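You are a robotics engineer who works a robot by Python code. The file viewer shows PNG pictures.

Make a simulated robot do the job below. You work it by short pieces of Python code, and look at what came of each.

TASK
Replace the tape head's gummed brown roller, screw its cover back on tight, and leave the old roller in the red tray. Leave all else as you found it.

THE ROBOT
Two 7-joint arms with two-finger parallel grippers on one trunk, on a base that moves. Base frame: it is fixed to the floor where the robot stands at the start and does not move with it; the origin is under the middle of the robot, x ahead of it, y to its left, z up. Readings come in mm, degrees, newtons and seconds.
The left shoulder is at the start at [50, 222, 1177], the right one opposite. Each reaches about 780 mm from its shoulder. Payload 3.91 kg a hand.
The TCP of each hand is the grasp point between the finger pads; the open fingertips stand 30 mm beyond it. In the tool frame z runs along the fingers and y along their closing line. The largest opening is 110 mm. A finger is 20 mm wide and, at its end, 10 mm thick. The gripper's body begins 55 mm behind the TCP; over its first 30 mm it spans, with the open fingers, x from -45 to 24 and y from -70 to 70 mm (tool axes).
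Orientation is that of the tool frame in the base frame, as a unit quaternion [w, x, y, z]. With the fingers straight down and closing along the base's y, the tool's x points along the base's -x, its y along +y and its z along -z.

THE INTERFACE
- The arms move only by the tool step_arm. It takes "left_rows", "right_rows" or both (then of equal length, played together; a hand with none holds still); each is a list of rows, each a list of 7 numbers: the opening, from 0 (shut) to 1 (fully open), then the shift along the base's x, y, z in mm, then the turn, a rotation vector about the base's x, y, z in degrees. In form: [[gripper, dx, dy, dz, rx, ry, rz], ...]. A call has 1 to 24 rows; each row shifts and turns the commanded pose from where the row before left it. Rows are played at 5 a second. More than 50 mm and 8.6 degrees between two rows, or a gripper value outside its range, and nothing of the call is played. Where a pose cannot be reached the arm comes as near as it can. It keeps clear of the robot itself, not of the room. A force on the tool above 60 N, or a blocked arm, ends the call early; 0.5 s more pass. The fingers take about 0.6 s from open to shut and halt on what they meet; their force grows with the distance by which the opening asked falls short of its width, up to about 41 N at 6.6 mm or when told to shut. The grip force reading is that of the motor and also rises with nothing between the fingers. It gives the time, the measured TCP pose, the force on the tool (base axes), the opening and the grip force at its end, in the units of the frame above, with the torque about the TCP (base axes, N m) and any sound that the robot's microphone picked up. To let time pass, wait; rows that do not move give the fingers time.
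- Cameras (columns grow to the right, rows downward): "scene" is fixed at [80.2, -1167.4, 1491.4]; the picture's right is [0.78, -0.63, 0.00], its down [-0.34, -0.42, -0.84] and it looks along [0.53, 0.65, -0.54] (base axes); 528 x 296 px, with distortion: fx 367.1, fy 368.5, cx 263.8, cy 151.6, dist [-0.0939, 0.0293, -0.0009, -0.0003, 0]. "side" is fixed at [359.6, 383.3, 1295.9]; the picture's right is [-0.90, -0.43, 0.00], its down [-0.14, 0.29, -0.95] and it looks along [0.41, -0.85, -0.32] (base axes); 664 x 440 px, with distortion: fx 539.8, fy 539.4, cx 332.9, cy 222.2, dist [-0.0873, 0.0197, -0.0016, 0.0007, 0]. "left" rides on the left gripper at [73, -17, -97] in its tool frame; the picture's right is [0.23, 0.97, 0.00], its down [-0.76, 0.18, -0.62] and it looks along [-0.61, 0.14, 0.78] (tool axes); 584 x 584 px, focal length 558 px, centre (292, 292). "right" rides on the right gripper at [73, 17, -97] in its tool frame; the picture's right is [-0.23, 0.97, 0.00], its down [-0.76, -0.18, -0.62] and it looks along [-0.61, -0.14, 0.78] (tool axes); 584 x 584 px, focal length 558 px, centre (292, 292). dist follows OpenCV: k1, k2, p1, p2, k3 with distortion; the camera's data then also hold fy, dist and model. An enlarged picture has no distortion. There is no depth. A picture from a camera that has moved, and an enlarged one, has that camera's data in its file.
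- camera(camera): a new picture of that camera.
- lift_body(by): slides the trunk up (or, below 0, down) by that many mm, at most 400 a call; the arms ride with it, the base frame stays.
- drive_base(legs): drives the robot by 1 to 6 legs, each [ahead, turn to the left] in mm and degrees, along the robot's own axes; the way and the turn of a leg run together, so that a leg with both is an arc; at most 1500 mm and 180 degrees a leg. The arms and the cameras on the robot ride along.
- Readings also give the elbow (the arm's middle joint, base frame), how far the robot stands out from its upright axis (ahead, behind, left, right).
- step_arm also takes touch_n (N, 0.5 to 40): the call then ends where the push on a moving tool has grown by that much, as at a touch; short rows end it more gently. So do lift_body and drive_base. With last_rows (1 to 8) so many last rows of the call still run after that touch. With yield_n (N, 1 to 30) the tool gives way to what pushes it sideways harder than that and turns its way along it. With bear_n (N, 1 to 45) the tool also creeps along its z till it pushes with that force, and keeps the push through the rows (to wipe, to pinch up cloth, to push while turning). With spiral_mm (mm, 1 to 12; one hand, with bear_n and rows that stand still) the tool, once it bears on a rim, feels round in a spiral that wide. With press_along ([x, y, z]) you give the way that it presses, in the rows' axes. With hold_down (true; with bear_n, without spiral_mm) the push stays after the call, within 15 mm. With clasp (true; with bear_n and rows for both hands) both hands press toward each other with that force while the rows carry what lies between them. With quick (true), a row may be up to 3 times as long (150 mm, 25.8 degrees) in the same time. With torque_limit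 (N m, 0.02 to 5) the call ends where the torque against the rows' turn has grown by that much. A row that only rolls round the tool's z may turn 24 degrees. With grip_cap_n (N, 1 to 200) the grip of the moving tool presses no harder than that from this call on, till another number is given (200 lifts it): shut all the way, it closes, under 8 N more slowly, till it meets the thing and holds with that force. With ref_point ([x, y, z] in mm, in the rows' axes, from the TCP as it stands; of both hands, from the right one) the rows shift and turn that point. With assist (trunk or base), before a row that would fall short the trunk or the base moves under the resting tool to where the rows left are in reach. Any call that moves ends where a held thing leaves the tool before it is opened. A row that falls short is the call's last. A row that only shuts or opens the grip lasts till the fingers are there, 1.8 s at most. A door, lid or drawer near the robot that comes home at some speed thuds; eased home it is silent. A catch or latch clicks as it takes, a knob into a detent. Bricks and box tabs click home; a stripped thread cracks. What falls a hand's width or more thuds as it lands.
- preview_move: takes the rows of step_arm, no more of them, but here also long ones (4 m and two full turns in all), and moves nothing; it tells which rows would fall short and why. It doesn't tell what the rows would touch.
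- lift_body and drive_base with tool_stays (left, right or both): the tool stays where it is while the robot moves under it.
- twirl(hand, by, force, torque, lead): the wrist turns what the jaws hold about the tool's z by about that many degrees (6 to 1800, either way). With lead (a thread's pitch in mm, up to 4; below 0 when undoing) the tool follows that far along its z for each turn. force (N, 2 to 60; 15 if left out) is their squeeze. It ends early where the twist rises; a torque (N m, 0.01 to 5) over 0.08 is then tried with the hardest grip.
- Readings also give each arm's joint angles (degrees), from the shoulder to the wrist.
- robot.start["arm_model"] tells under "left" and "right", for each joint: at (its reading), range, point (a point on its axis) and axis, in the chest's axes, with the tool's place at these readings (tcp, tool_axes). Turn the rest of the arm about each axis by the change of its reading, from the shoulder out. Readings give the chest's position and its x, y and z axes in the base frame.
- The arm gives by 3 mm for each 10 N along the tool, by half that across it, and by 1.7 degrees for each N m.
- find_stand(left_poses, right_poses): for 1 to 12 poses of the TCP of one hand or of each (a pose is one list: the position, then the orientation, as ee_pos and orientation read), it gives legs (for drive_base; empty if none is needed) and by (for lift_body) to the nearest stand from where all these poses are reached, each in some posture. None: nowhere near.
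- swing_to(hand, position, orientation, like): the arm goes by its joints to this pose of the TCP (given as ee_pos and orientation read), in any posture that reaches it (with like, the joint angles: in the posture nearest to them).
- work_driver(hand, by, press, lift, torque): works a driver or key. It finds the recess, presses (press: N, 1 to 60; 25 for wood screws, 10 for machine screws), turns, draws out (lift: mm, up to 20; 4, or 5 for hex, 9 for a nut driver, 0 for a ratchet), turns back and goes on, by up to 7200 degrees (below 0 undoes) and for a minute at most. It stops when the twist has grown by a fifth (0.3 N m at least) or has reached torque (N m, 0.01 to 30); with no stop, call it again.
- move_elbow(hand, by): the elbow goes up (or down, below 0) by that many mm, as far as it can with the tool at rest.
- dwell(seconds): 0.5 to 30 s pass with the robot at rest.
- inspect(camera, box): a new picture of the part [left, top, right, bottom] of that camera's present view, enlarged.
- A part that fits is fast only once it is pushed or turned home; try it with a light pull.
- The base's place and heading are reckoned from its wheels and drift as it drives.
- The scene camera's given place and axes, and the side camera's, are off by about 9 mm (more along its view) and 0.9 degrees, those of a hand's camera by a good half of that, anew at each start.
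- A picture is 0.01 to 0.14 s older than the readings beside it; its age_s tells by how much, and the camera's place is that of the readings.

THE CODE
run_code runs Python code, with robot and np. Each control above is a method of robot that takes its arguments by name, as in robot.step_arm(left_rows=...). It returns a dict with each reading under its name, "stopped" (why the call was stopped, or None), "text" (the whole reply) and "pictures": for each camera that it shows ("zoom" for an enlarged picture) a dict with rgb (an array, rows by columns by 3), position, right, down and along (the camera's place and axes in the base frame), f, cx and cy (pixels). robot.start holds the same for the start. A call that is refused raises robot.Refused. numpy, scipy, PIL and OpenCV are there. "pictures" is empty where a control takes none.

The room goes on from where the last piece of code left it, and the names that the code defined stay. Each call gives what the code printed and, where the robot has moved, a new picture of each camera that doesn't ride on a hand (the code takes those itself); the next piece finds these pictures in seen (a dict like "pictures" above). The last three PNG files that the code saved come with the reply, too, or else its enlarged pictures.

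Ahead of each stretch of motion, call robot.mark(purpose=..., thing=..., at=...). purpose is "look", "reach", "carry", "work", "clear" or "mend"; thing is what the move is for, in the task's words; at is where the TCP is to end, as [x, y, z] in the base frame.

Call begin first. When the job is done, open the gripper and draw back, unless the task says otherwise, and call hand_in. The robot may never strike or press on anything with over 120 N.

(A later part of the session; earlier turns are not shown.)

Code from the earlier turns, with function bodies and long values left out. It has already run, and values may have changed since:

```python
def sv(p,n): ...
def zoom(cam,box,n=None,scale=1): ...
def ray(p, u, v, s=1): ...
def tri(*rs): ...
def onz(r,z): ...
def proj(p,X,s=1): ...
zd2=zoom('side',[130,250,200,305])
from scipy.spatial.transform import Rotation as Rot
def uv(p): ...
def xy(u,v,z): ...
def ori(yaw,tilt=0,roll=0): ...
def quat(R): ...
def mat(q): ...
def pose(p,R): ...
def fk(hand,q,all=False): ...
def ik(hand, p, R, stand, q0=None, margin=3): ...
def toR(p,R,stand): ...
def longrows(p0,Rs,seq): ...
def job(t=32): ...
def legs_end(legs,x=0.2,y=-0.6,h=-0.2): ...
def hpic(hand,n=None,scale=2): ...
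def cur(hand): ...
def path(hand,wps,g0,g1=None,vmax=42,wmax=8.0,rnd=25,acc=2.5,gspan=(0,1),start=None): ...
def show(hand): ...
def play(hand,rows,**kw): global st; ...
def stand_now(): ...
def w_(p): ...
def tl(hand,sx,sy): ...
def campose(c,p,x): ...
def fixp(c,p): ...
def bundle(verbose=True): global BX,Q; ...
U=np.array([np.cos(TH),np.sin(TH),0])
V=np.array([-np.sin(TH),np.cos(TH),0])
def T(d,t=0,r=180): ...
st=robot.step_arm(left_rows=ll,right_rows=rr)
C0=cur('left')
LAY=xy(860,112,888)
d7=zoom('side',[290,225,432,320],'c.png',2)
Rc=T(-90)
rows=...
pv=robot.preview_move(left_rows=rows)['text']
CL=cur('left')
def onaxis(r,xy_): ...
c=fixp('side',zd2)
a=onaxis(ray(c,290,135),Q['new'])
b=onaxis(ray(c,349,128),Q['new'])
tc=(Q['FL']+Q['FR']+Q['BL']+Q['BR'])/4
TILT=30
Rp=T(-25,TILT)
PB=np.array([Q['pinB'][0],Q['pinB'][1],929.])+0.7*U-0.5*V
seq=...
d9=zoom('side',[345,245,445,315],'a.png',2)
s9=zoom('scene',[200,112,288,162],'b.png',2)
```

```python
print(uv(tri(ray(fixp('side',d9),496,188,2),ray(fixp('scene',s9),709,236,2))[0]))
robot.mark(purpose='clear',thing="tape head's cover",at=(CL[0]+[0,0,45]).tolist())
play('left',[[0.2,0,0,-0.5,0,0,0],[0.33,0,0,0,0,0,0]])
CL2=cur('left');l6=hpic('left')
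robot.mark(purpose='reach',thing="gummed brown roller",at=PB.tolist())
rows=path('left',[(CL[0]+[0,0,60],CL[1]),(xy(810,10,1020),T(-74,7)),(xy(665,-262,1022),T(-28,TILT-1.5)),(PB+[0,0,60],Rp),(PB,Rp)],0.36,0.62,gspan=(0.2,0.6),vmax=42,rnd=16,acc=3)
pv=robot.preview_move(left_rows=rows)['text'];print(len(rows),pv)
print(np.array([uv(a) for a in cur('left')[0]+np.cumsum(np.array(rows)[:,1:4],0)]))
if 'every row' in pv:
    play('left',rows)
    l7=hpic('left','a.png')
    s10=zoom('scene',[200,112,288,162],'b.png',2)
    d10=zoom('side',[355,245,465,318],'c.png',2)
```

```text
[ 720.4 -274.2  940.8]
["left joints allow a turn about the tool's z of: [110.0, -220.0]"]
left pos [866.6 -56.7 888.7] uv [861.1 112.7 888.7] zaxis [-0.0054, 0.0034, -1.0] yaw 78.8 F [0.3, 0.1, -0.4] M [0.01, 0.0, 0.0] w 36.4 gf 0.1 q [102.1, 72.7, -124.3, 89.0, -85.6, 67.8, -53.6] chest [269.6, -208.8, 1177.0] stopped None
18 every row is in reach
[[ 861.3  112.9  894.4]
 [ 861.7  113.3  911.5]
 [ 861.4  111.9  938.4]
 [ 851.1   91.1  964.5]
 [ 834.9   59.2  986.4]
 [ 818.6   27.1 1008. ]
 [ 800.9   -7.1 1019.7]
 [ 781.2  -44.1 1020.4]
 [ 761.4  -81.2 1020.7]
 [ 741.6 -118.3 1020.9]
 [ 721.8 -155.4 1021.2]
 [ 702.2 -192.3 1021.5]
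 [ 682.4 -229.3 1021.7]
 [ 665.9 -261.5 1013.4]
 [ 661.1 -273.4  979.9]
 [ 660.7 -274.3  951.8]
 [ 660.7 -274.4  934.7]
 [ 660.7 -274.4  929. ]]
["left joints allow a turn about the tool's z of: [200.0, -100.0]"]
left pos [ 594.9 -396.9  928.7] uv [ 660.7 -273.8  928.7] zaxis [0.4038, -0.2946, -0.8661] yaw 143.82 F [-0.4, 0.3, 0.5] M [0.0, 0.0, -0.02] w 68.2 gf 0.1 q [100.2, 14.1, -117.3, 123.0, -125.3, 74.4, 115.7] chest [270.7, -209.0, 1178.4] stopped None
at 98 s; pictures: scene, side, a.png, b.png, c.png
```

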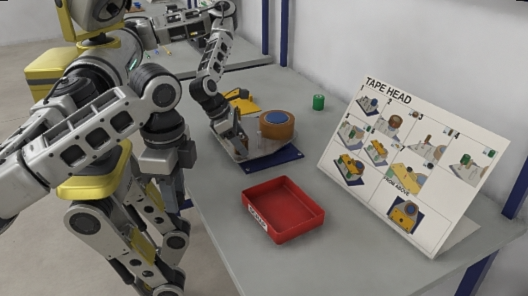

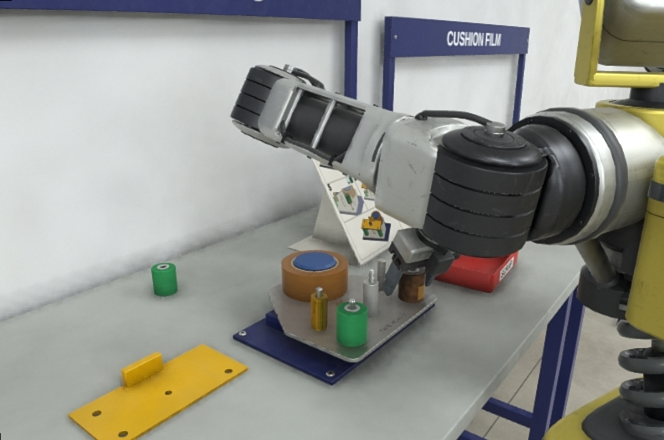

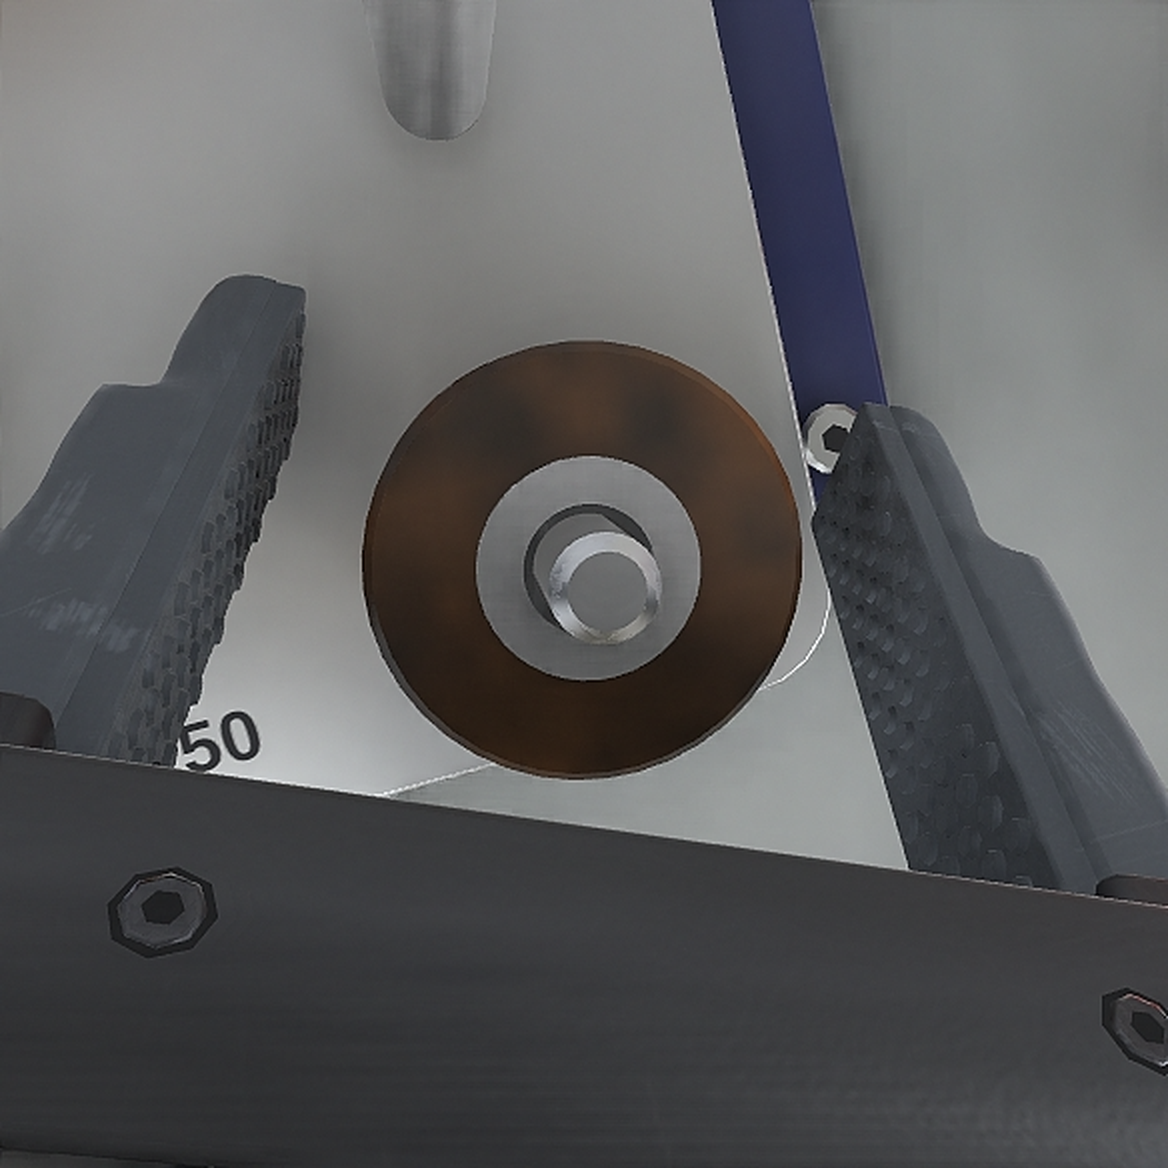

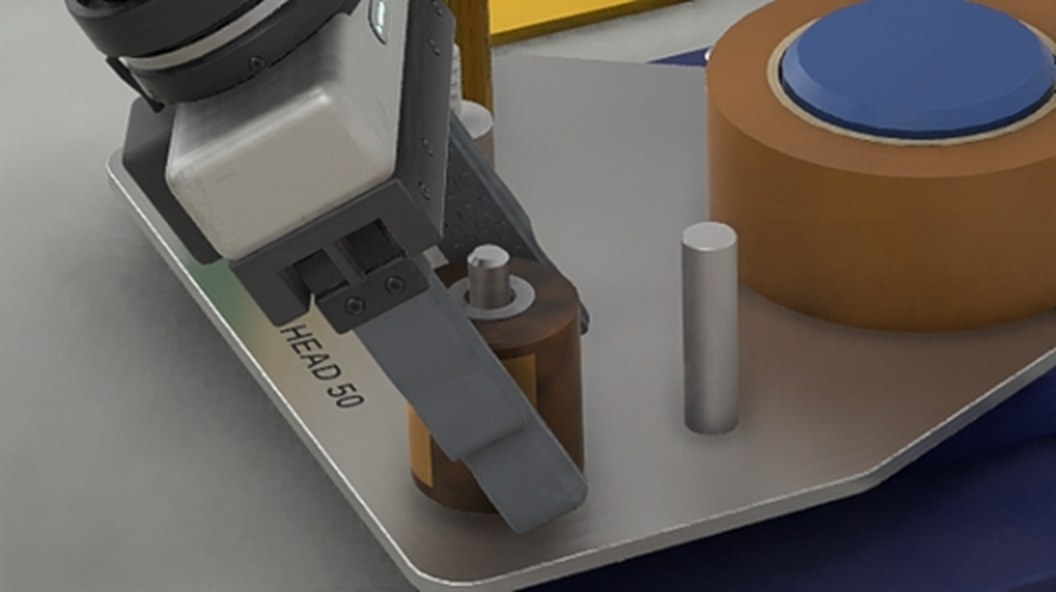

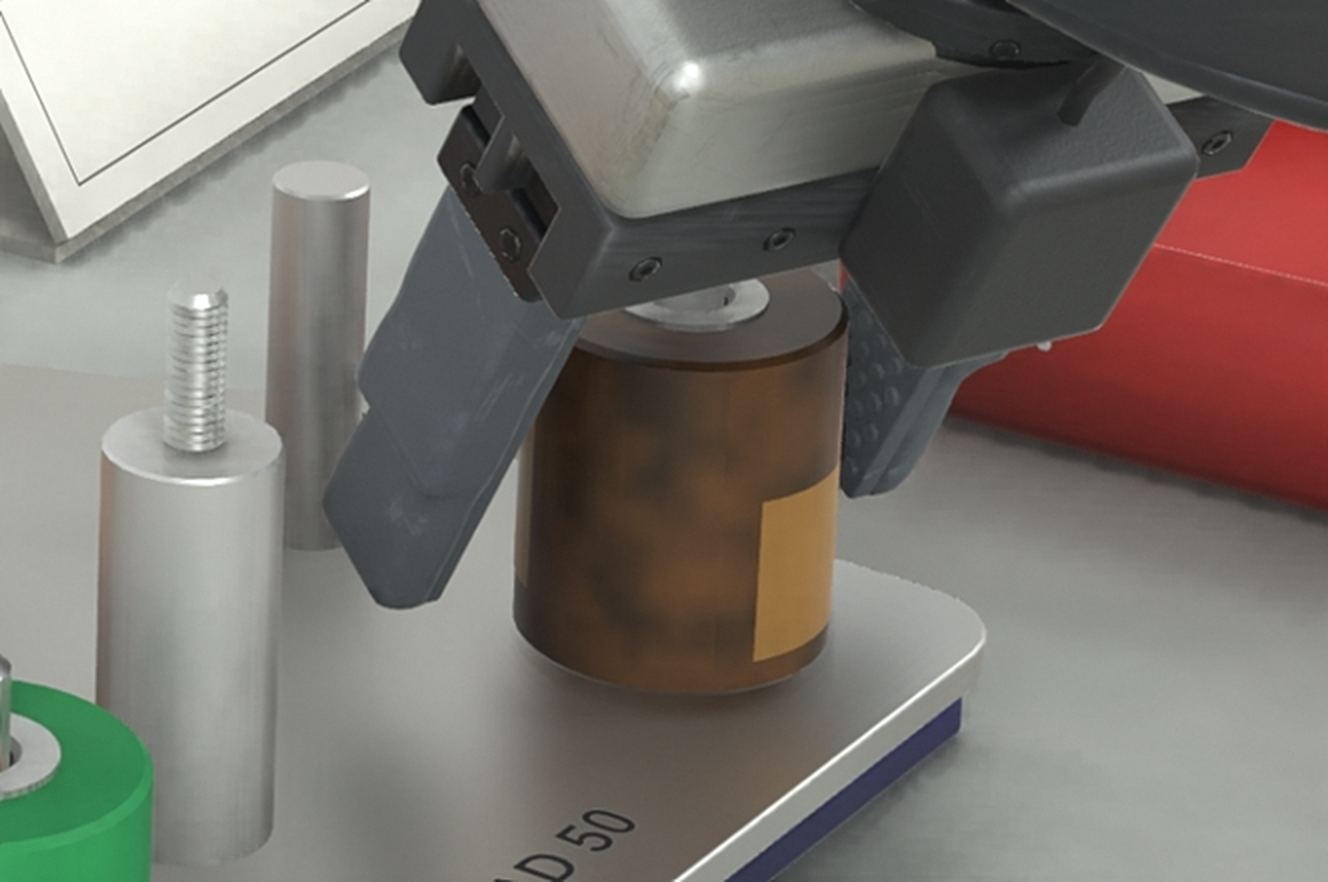

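```python
c=fixp('left',l7);p,R=cur('left')
X=onz(ray(c,607,590,2),951.9);print('pin by hand cam',X,(X-p)@R[:,1]);X2=onz(ray(c,588,568,2),939.3);print(X2)
dy=float(np.clip((X-p)@R[:,1],-1,1))*0.7*R[:,1]
robot.mark(purpose='reach',thing="gummed brown roller",at=PB.tolist())
play('left',[[0.45,dy[0],dy[1],0,0,0,0],[0,0,0,0,0,0,0],[0,0,0,0,0,0,0]]);print(st.get('left_mean force'))
B0=cur('left');qB0=list(st['left_joint angles']);l8=hpic('left')
if np.linalg.norm(st['left_force'])<6:
    TRAY=xy(657,-515,895)
    robot.mark(purpose='carry',thing="gummed brown roller",at=TRAY.tolist())
    play('left',path('left',[(B0[0]+[0,0,82],B0[1])],0,vmax=11,acc=2))
    B1=cur('left')
    l9=hpic('left','a.png')
    s11=zoom('scene',[200,112,288,162],'b.png',2)
    d11=zoom('side',[355,245,465,318],'c.png',2)
```

```text
pin by hand cam [ 594.  -397.9  951.9] 1.338840123643955
[ 594.1 -397.9  939.3]
["left joints allow a turn about the tool's z of: [200.0, -100.0]"]
left pos [ 594.8 -396.8  928.7] uv [ 660.5 -273.7  928.7] zaxis [0.4038, -0.2946, -0.8661] yaw 143.82 F [0.7, 0.4, 0.5] M [-0.01, 0.02, 0.0] w 43.5 gf 41.2 q [100.2, 14.2, -117.3, 123.1, -125.3, 74.5, 115.7] chest [270.6, -208.9, 1178.4] stopped None
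[0.28, 0.28, -0.18]
["left joints allow a turn about the tool's z of: [290.0, -80.0]"]
left pos [ 595.1 -397.  1011. ] uv [ 660.9 -273.9 1011. ] zaxis [0.4018, -0.2944, -0.8671] yaw 143.7 F [0.9, -0.1, 0.0] M [0.0, 0.05, 0.01] w 43.5 gf 41.0 q [110.4, 17.8, -107.7, 125.7, -110.3, 77.6, 108.8] chest [269.5, -208.1, 1176.4] stopped None
at 102 s; pictures: scene, side, a.png, b.png, c.png
```

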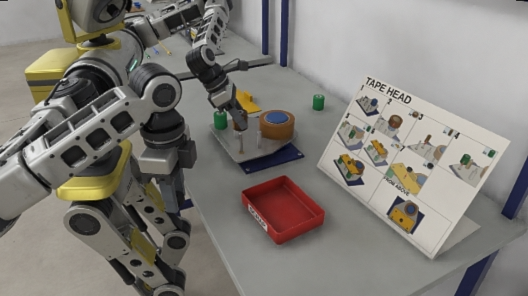

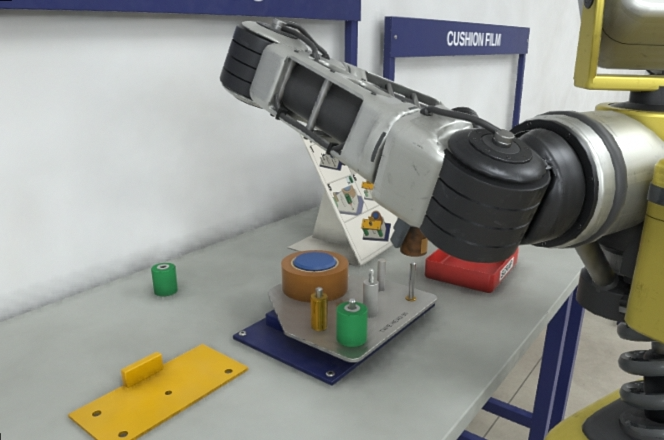

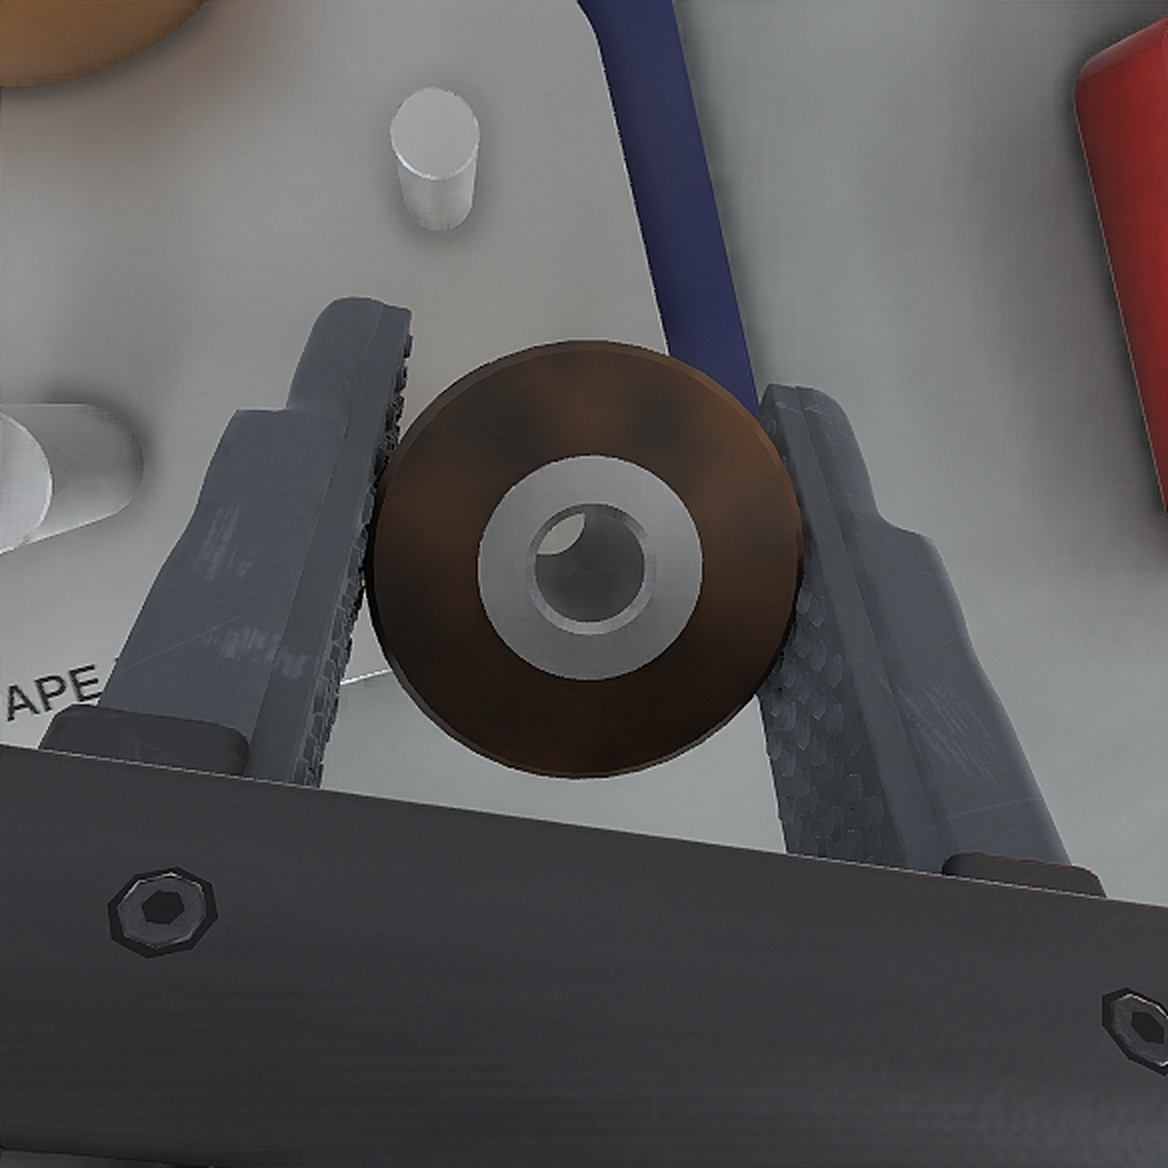

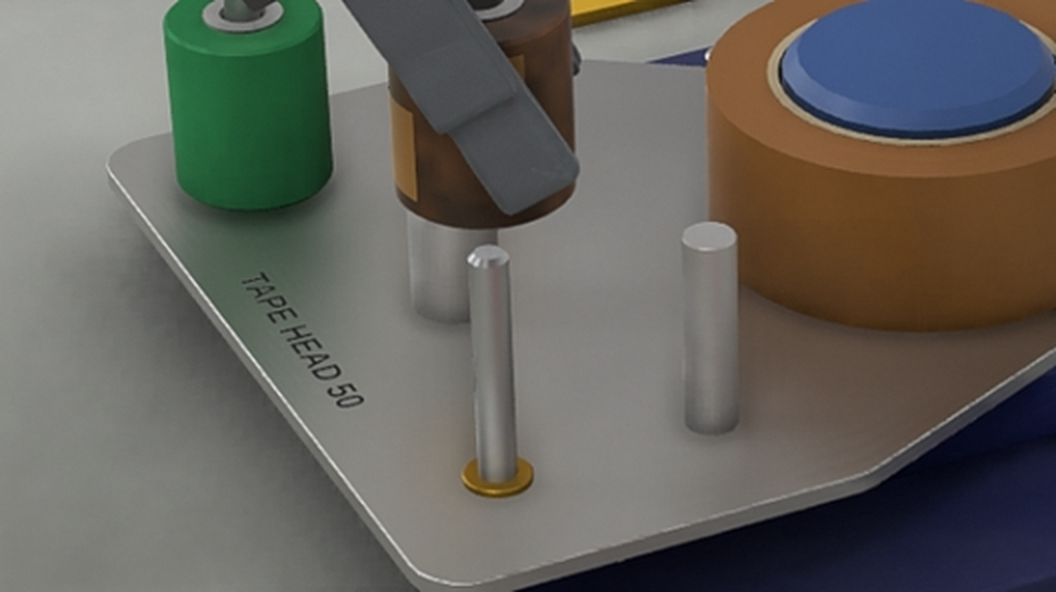

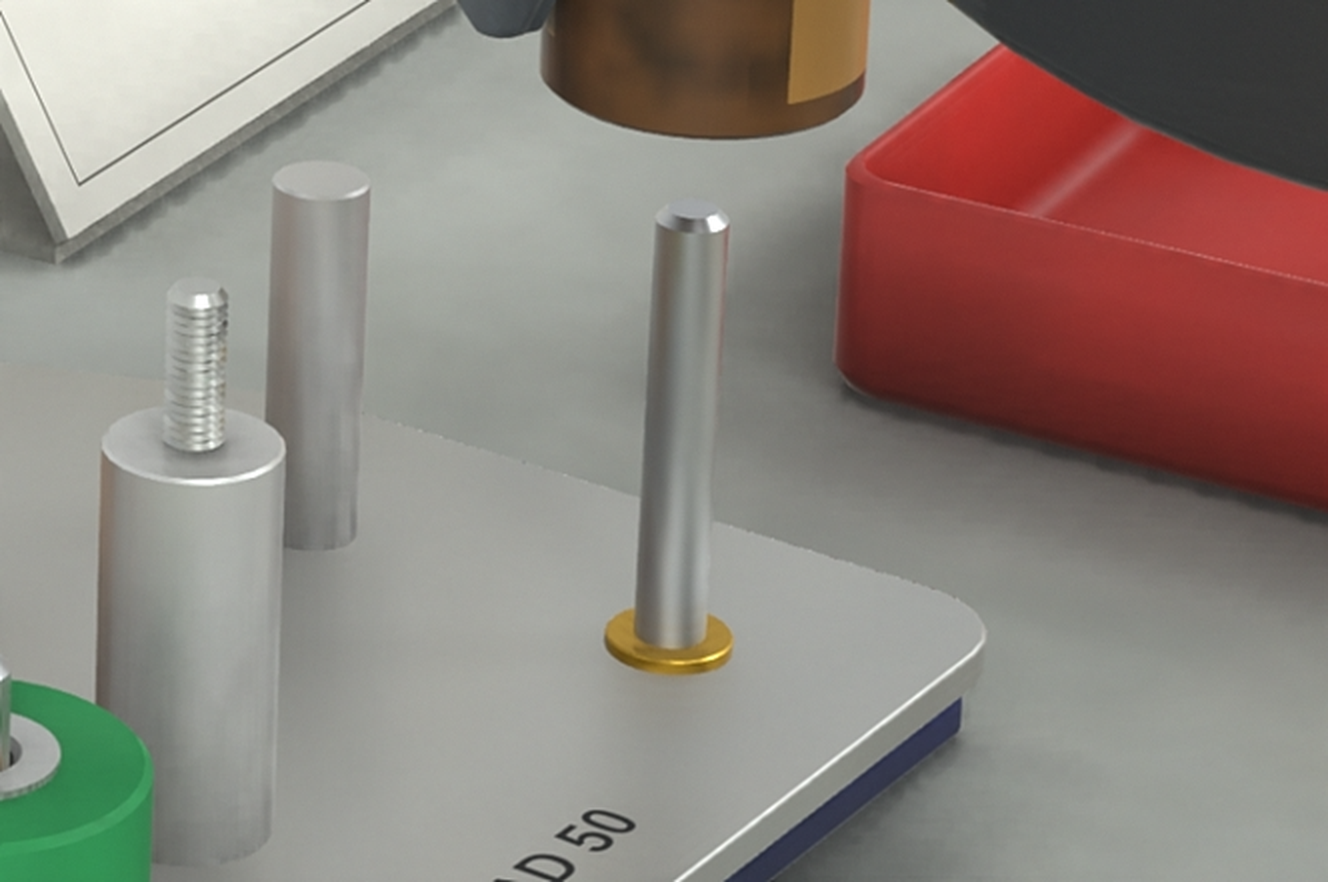

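```python
Rt=T(-60,TILT);TRAY=xy(657,-520,895)
robot.mark(purpose='carry',thing="gummed brown roller",at=TRAY.tolist())
rows=path('left',[(xy(660,-330,1012),T(-33,TILT)),(xy(657,-510,985),T(-58,TILT)),(xy(657,-520,945),Rt),(xy(657,-520,902),Rt)],0,vmax=40,rnd=18,acc=3)
pv=robot.preview_move(left_rows=rows)['text'];print(len(rows),pv)
if 'every row' in pv:
    play('left',rows)
    play('left',[[0,0,0,-2,0,0,0]]*7,touch_n=2.5)
    l10=hpic('left','a.png',1)
    s12=zoom('scene',[225,150,345,250],'b.png',2)
```

```text
12 every row is in reach
["left joints allow a turn about the tool's z of: [230.0, -140.0]"]
left pos [ 543.7 -638.5  902.1] uv [ 657.4 -520.7  902.1] zaxis [0.1617, -0.4733, -0.8659] yaw 108.58 F [-0.5, 1.6, -1.2] M [-0.03, 0.0, 0.01] w 43.5 gf 40.8 q [88.1, -17.4, -111.2, 64.5, -108.7, 50.9, 56.1] chest [270.1, -207.1, 1176.7] stopped None
["left joints allow a turn about the tool's z of: [230.0, -140.0]", "stopped in row 6 (left hand): the force on the tool changed by as much as was asked; the commanded pose now lies on the row's line, as far along as the tool got"]
left pos [ 543.3 -638.8  893.9] uv [ 657.  -521.1  893.9] zaxis [0.1617, -0.4733, -0.8659] yaw 108.58 F [-0.3, 0.6, -0.7] M [0.01, 0.0, 0.04] w 43.5 gf 41.1 q [87.1, -17.7, -111.8, 63.9, -109.4, 50.3, 56.4] chest [270.0, -207.0, 1176.6] stopped stopped in row 6 (left hand): the force on the tool changed by as much as was asked; the commanded pose now lies on the row's line, as far along as the tool got
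at 106 s; pictures: scene, side, a.png, b.png
```

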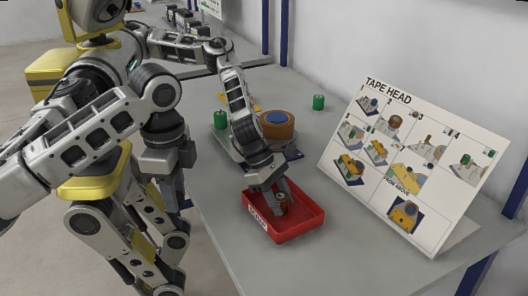

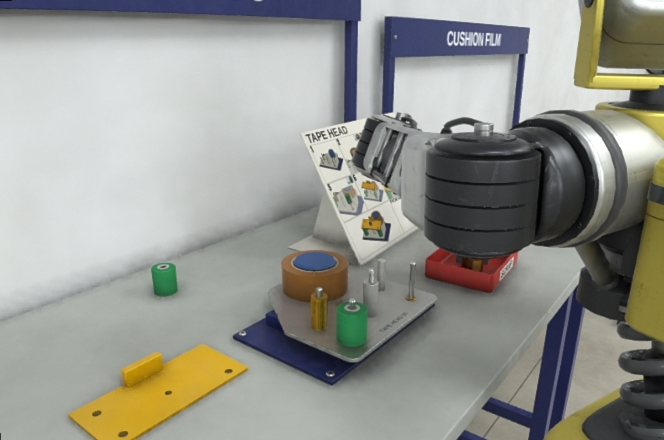

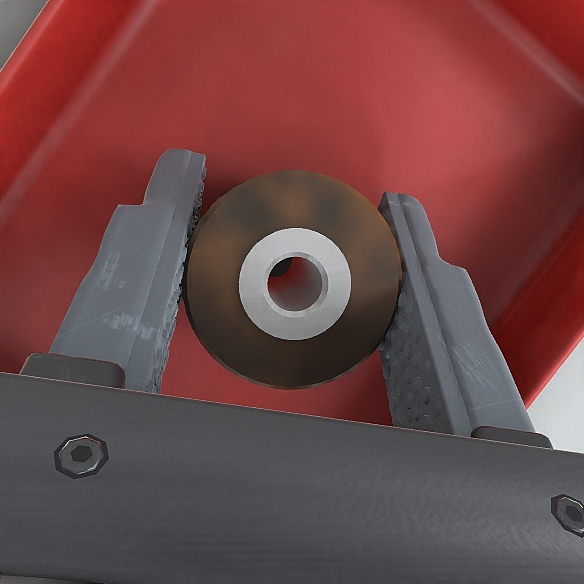

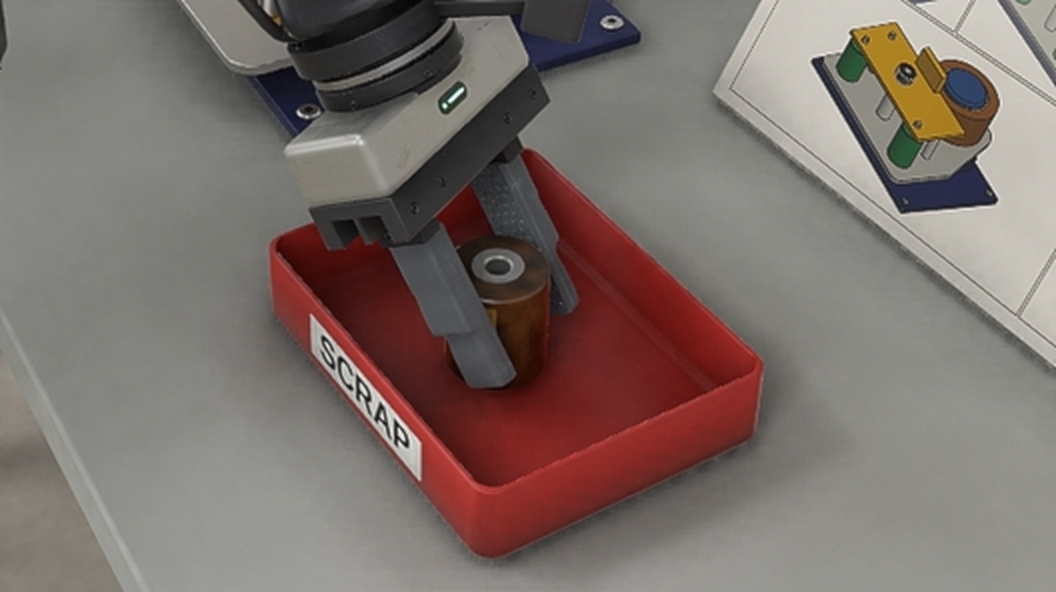

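```python
p,R=cur('left')
robot.mark(purpose='clear',thing="gummed brown roller",at=(p+[0,0,60]).tolist())
play('left',[[0.62,0,0,0,0,0,0]])
NEW=np.array([Q['new'][0],Q['new'][1],891.3])+0.5*U;Rnew=T(-10,TILT)
robot.mark(purpose='reach',thing="new green roller",at=NEW.tolist())
rows=path('left',[(p+[0,0,65],R),(xy(690,-440,1020),T(-50,TILT)),(xy(1010,-130,1015),T(-15,TILT)),(NEW+[0,0,70],Rnew),(NEW,Rnew)],0.62,0.66,vmax=45,rnd=18,acc=3)
pv=robot.preview_move(left_rows=rows)['text'];print(len(rows),pv)
if 'every row' in pv:
    play('left',rows)
    l11=hpic('left','a.png')
    s13=zoom('scene',[275,72,363,125],'b.png',2)
    d13=zoom('side',[115,235,225,308],'c.png',1)
```

```text
["left joints allow a turn about the tool's z of: [230.0, -140.0]"]
left pos [ 543.3 -638.8  893.9] uv [ 657.  -521.1  893.9] zaxis [0.1623, -0.473, -0.866] yaw 108.74 F [-0.1, 1.2, -0.7] M [0.0, 0.01, 0.03] w 68.5 gf 0.0 q [87.1, -17.7, -111.8, 63.9, -109.4, 50.3, 56.4] chest [270.1, -207.0, 1176.7] stopped None
21 every row is in reach
["left joints allow a turn about the tool's z of: [200.0, -140.0]"]
left pos [1038.5 -282.1  893. ] uv [1073.5  -75.   893. ] zaxis [0.4697, -0.1794, -0.8644] yaw 159.0 F [-0.9, -1.2, -0.4] M [0.03, 0.0, -0.02] w 71.2 gf 0.0 q [83.1, 30.5, -107.0, 39.1, -91.7, 44.7, 27.4] chest [269.5, -208.4, 1175.2] stopped None
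at 111 s; pictures: scene, side, a.png, b.png, c.png
```

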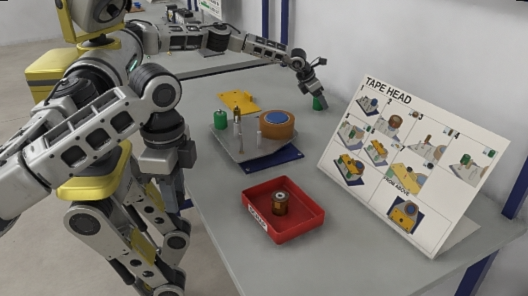

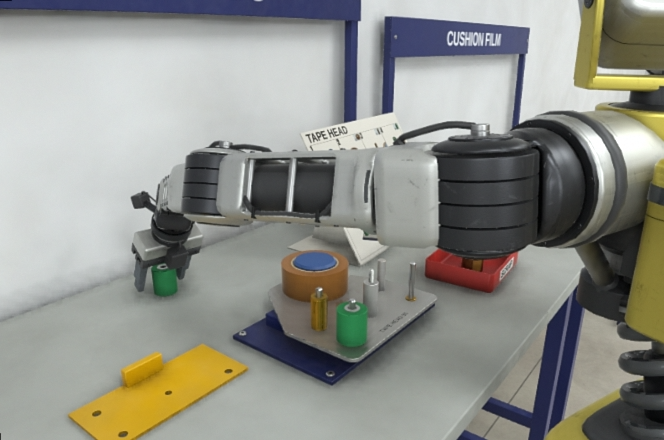

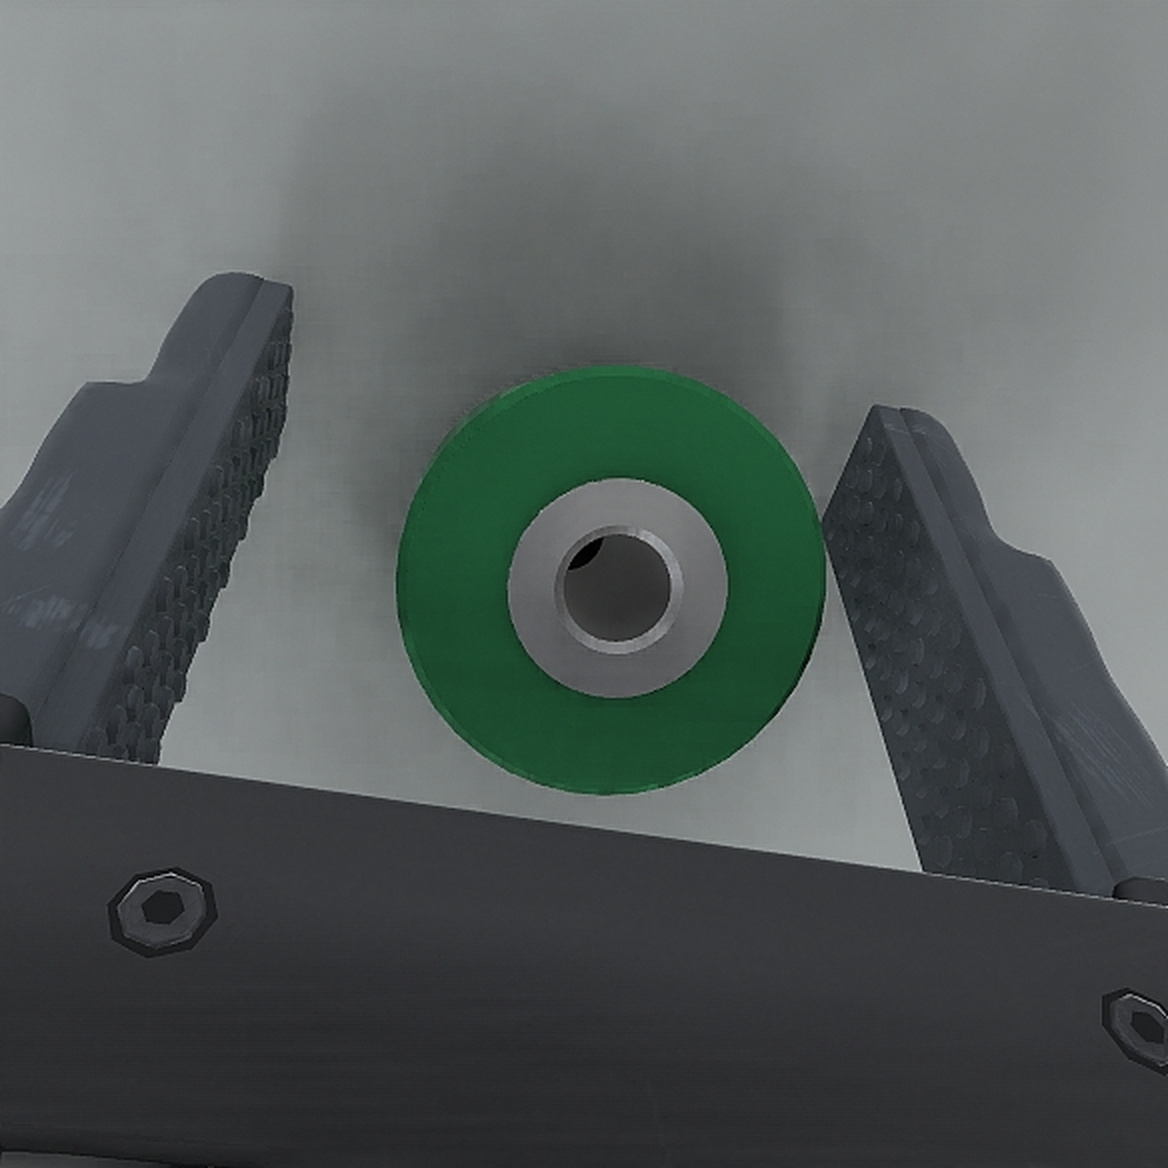

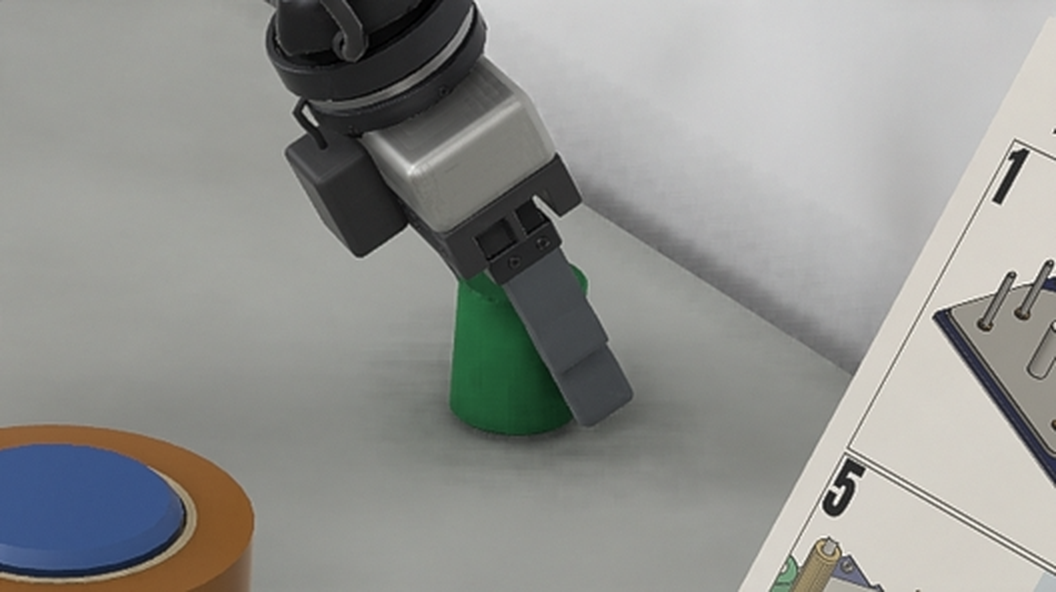

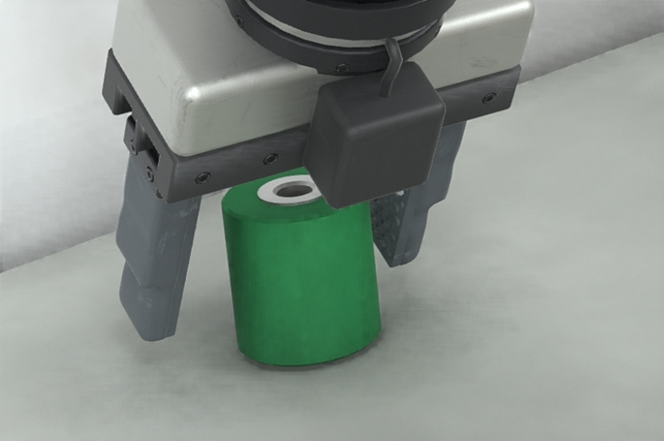

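```python
def campt(p,u,v,d,D=22.,s=2):
    z=D*p['f']*s/d
    return np.array([((u+.5)/s-.5-p['cx'])/p['f']*z,((v+.5)/s-.5-p['cy'])/p['f']*z,z])
Rcam=np.array([l11['right'],l11['down'],l11['along']]).T
dd=Rcam@(campt(l11,618.5,588,219.5)-campt(l9,590.5,567.5,224));print(dd)
robot.mark(purpose='reach',thing="new green roller",at=(cur('left')[0]+dd).tolist())
play('left',[[0.56,*(dd*0.6).tolist(),0,0,0],[0.46,*(dd*0.4).tolist(),0,0,0],[0,0,0,0,0,0,0],[0,0,0,0,0,0,0]]);print(st.get('left_mean force'))
G0=cur('left')
l12=hpic('left','a.png')
```

```text
[-2.8 -2.6 -1.6]
["left joints allow a turn about the tool's z of: [200.0, -140.0]"]
left pos [1035.5 -285.7  890.3] uv [1071.3  -79.1  890.3] zaxis [0.4713, -0.1797, -0.8635] yaw 159.01 F [-1.0, 0.0, 0.6] M [0.01, 0.04, 0.0] w 43.5 gf 41.2 q [83.1, 30.2, -107.2, 39.4, -92.0, 44.7, 28.1] chest [269.6, -208.4, 1175.1] stopped None
[-0.75, 0.44, 0.2]
at 113 s; pictures: scene, side, a.png
```

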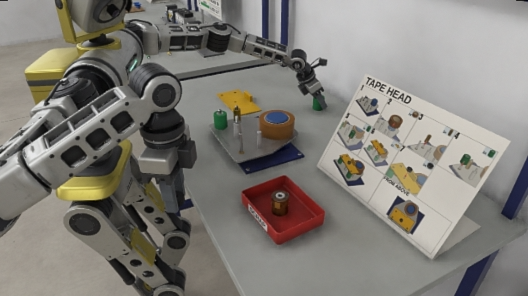

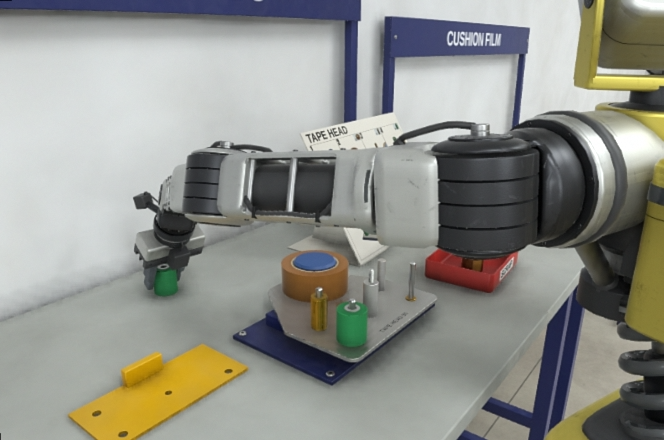

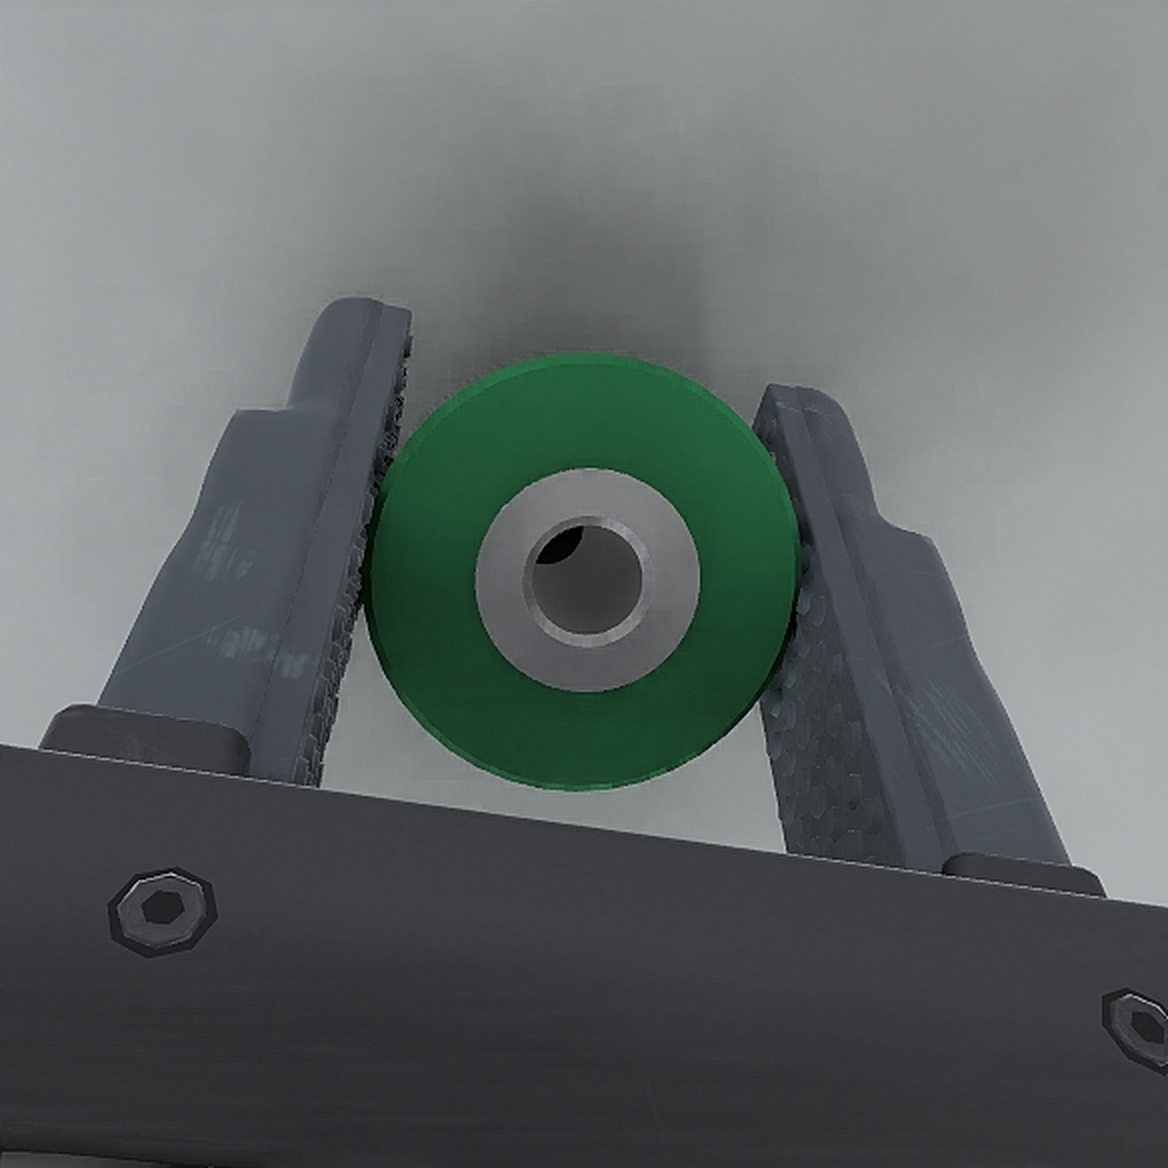

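```python
Rcam9=np.array([l9['right'],l9['down'],l9['along']]).T
off=Rcam9@(campt(l12,587.5,579.5,224)-campt(l9,590.5,567.5,224));print(off)
Rins=Rot.from_euler('z',143.8-159.0,degrees=True).as_matrix()@G0[1]
INS=B0[0]-off
robot.mark(purpose='carry',thing="new green roller",at=INS.tolist())
rows=path('left',[(G0[0]+[0,0,70],G0[1]),(xy(1010,-110,1028),T(-12,TILT)),(xy(680,-266,1030),Rins),(INS+[0,0,92],Rins),(INS+[0,0,72],Rins)],0,vmax=42,rnd=14,acc=4)
pv=robot.preview_move(left_rows=rows)['text'];print(len(rows),pv)
print(np.array([uv(a) for a in cur('left')[0]+np.cumsum(np.array(rows)[:,1:4],0)]))
if 'every row' in pv:
    play('left',rows);print(INS)
    l13=hpic('left','a.png')
    s14=zoom('scene',[200,112,288,162],'b.png',2)
    d14=zoom('side',[355,245,465,318],'c.png',2)
```

```text
[-0.9  0.8  0.2]
18 every row is in reach
[[1071.3  -79.1  895.2]
 [1071.3  -79.1  909.5]
 [1071.2  -79.2  933.9]
 [1064.9  -82.4  964.7]
 [1040.3  -94.7  994.5]
 [1012.6 -108.6 1021.9]
 [ 977.1 -125.6 1028.2]
 [ 939.  -143.6 1028.4]
 [ 901.1 -161.5 1028.7]
 [ 863.2 -179.4 1028.9]
 [ 825.1 -197.4 1029.1]
 [ 787.3 -215.3 1029.3]
 [ 749.1 -233.3 1029.6]
 [ 711.8 -251.  1029.8]
 [ 681.8 -265.1 1027.7]
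 [ 665.9 -272.3 1016.6]
 [ 662.3 -274.  1005. ]
 [ 661.6 -274.3 1000.5]]
["left joints allow a turn about the tool's z of: [300.0, -90.0]"]
left pos [ 597.8 -397.9  999.8] uv [ 663.7 -274.2  999.8] zaxis [0.4084, -0.2974, -0.863] yaw 143.92 F [0.3, -0.3, -1.1] M [0.01, -0.02, -0.02] w 43.5 gf 41.3 q [108.0, 17.9, -108.5, 125.5, -113.3, 78.0, 109.2] chest [269.6, -208.5, 1175.7] stopped None
[ 595.7 -397.6  928.5]
at 117 s; pictures: scene, side, a.png, b.png, c.png
```

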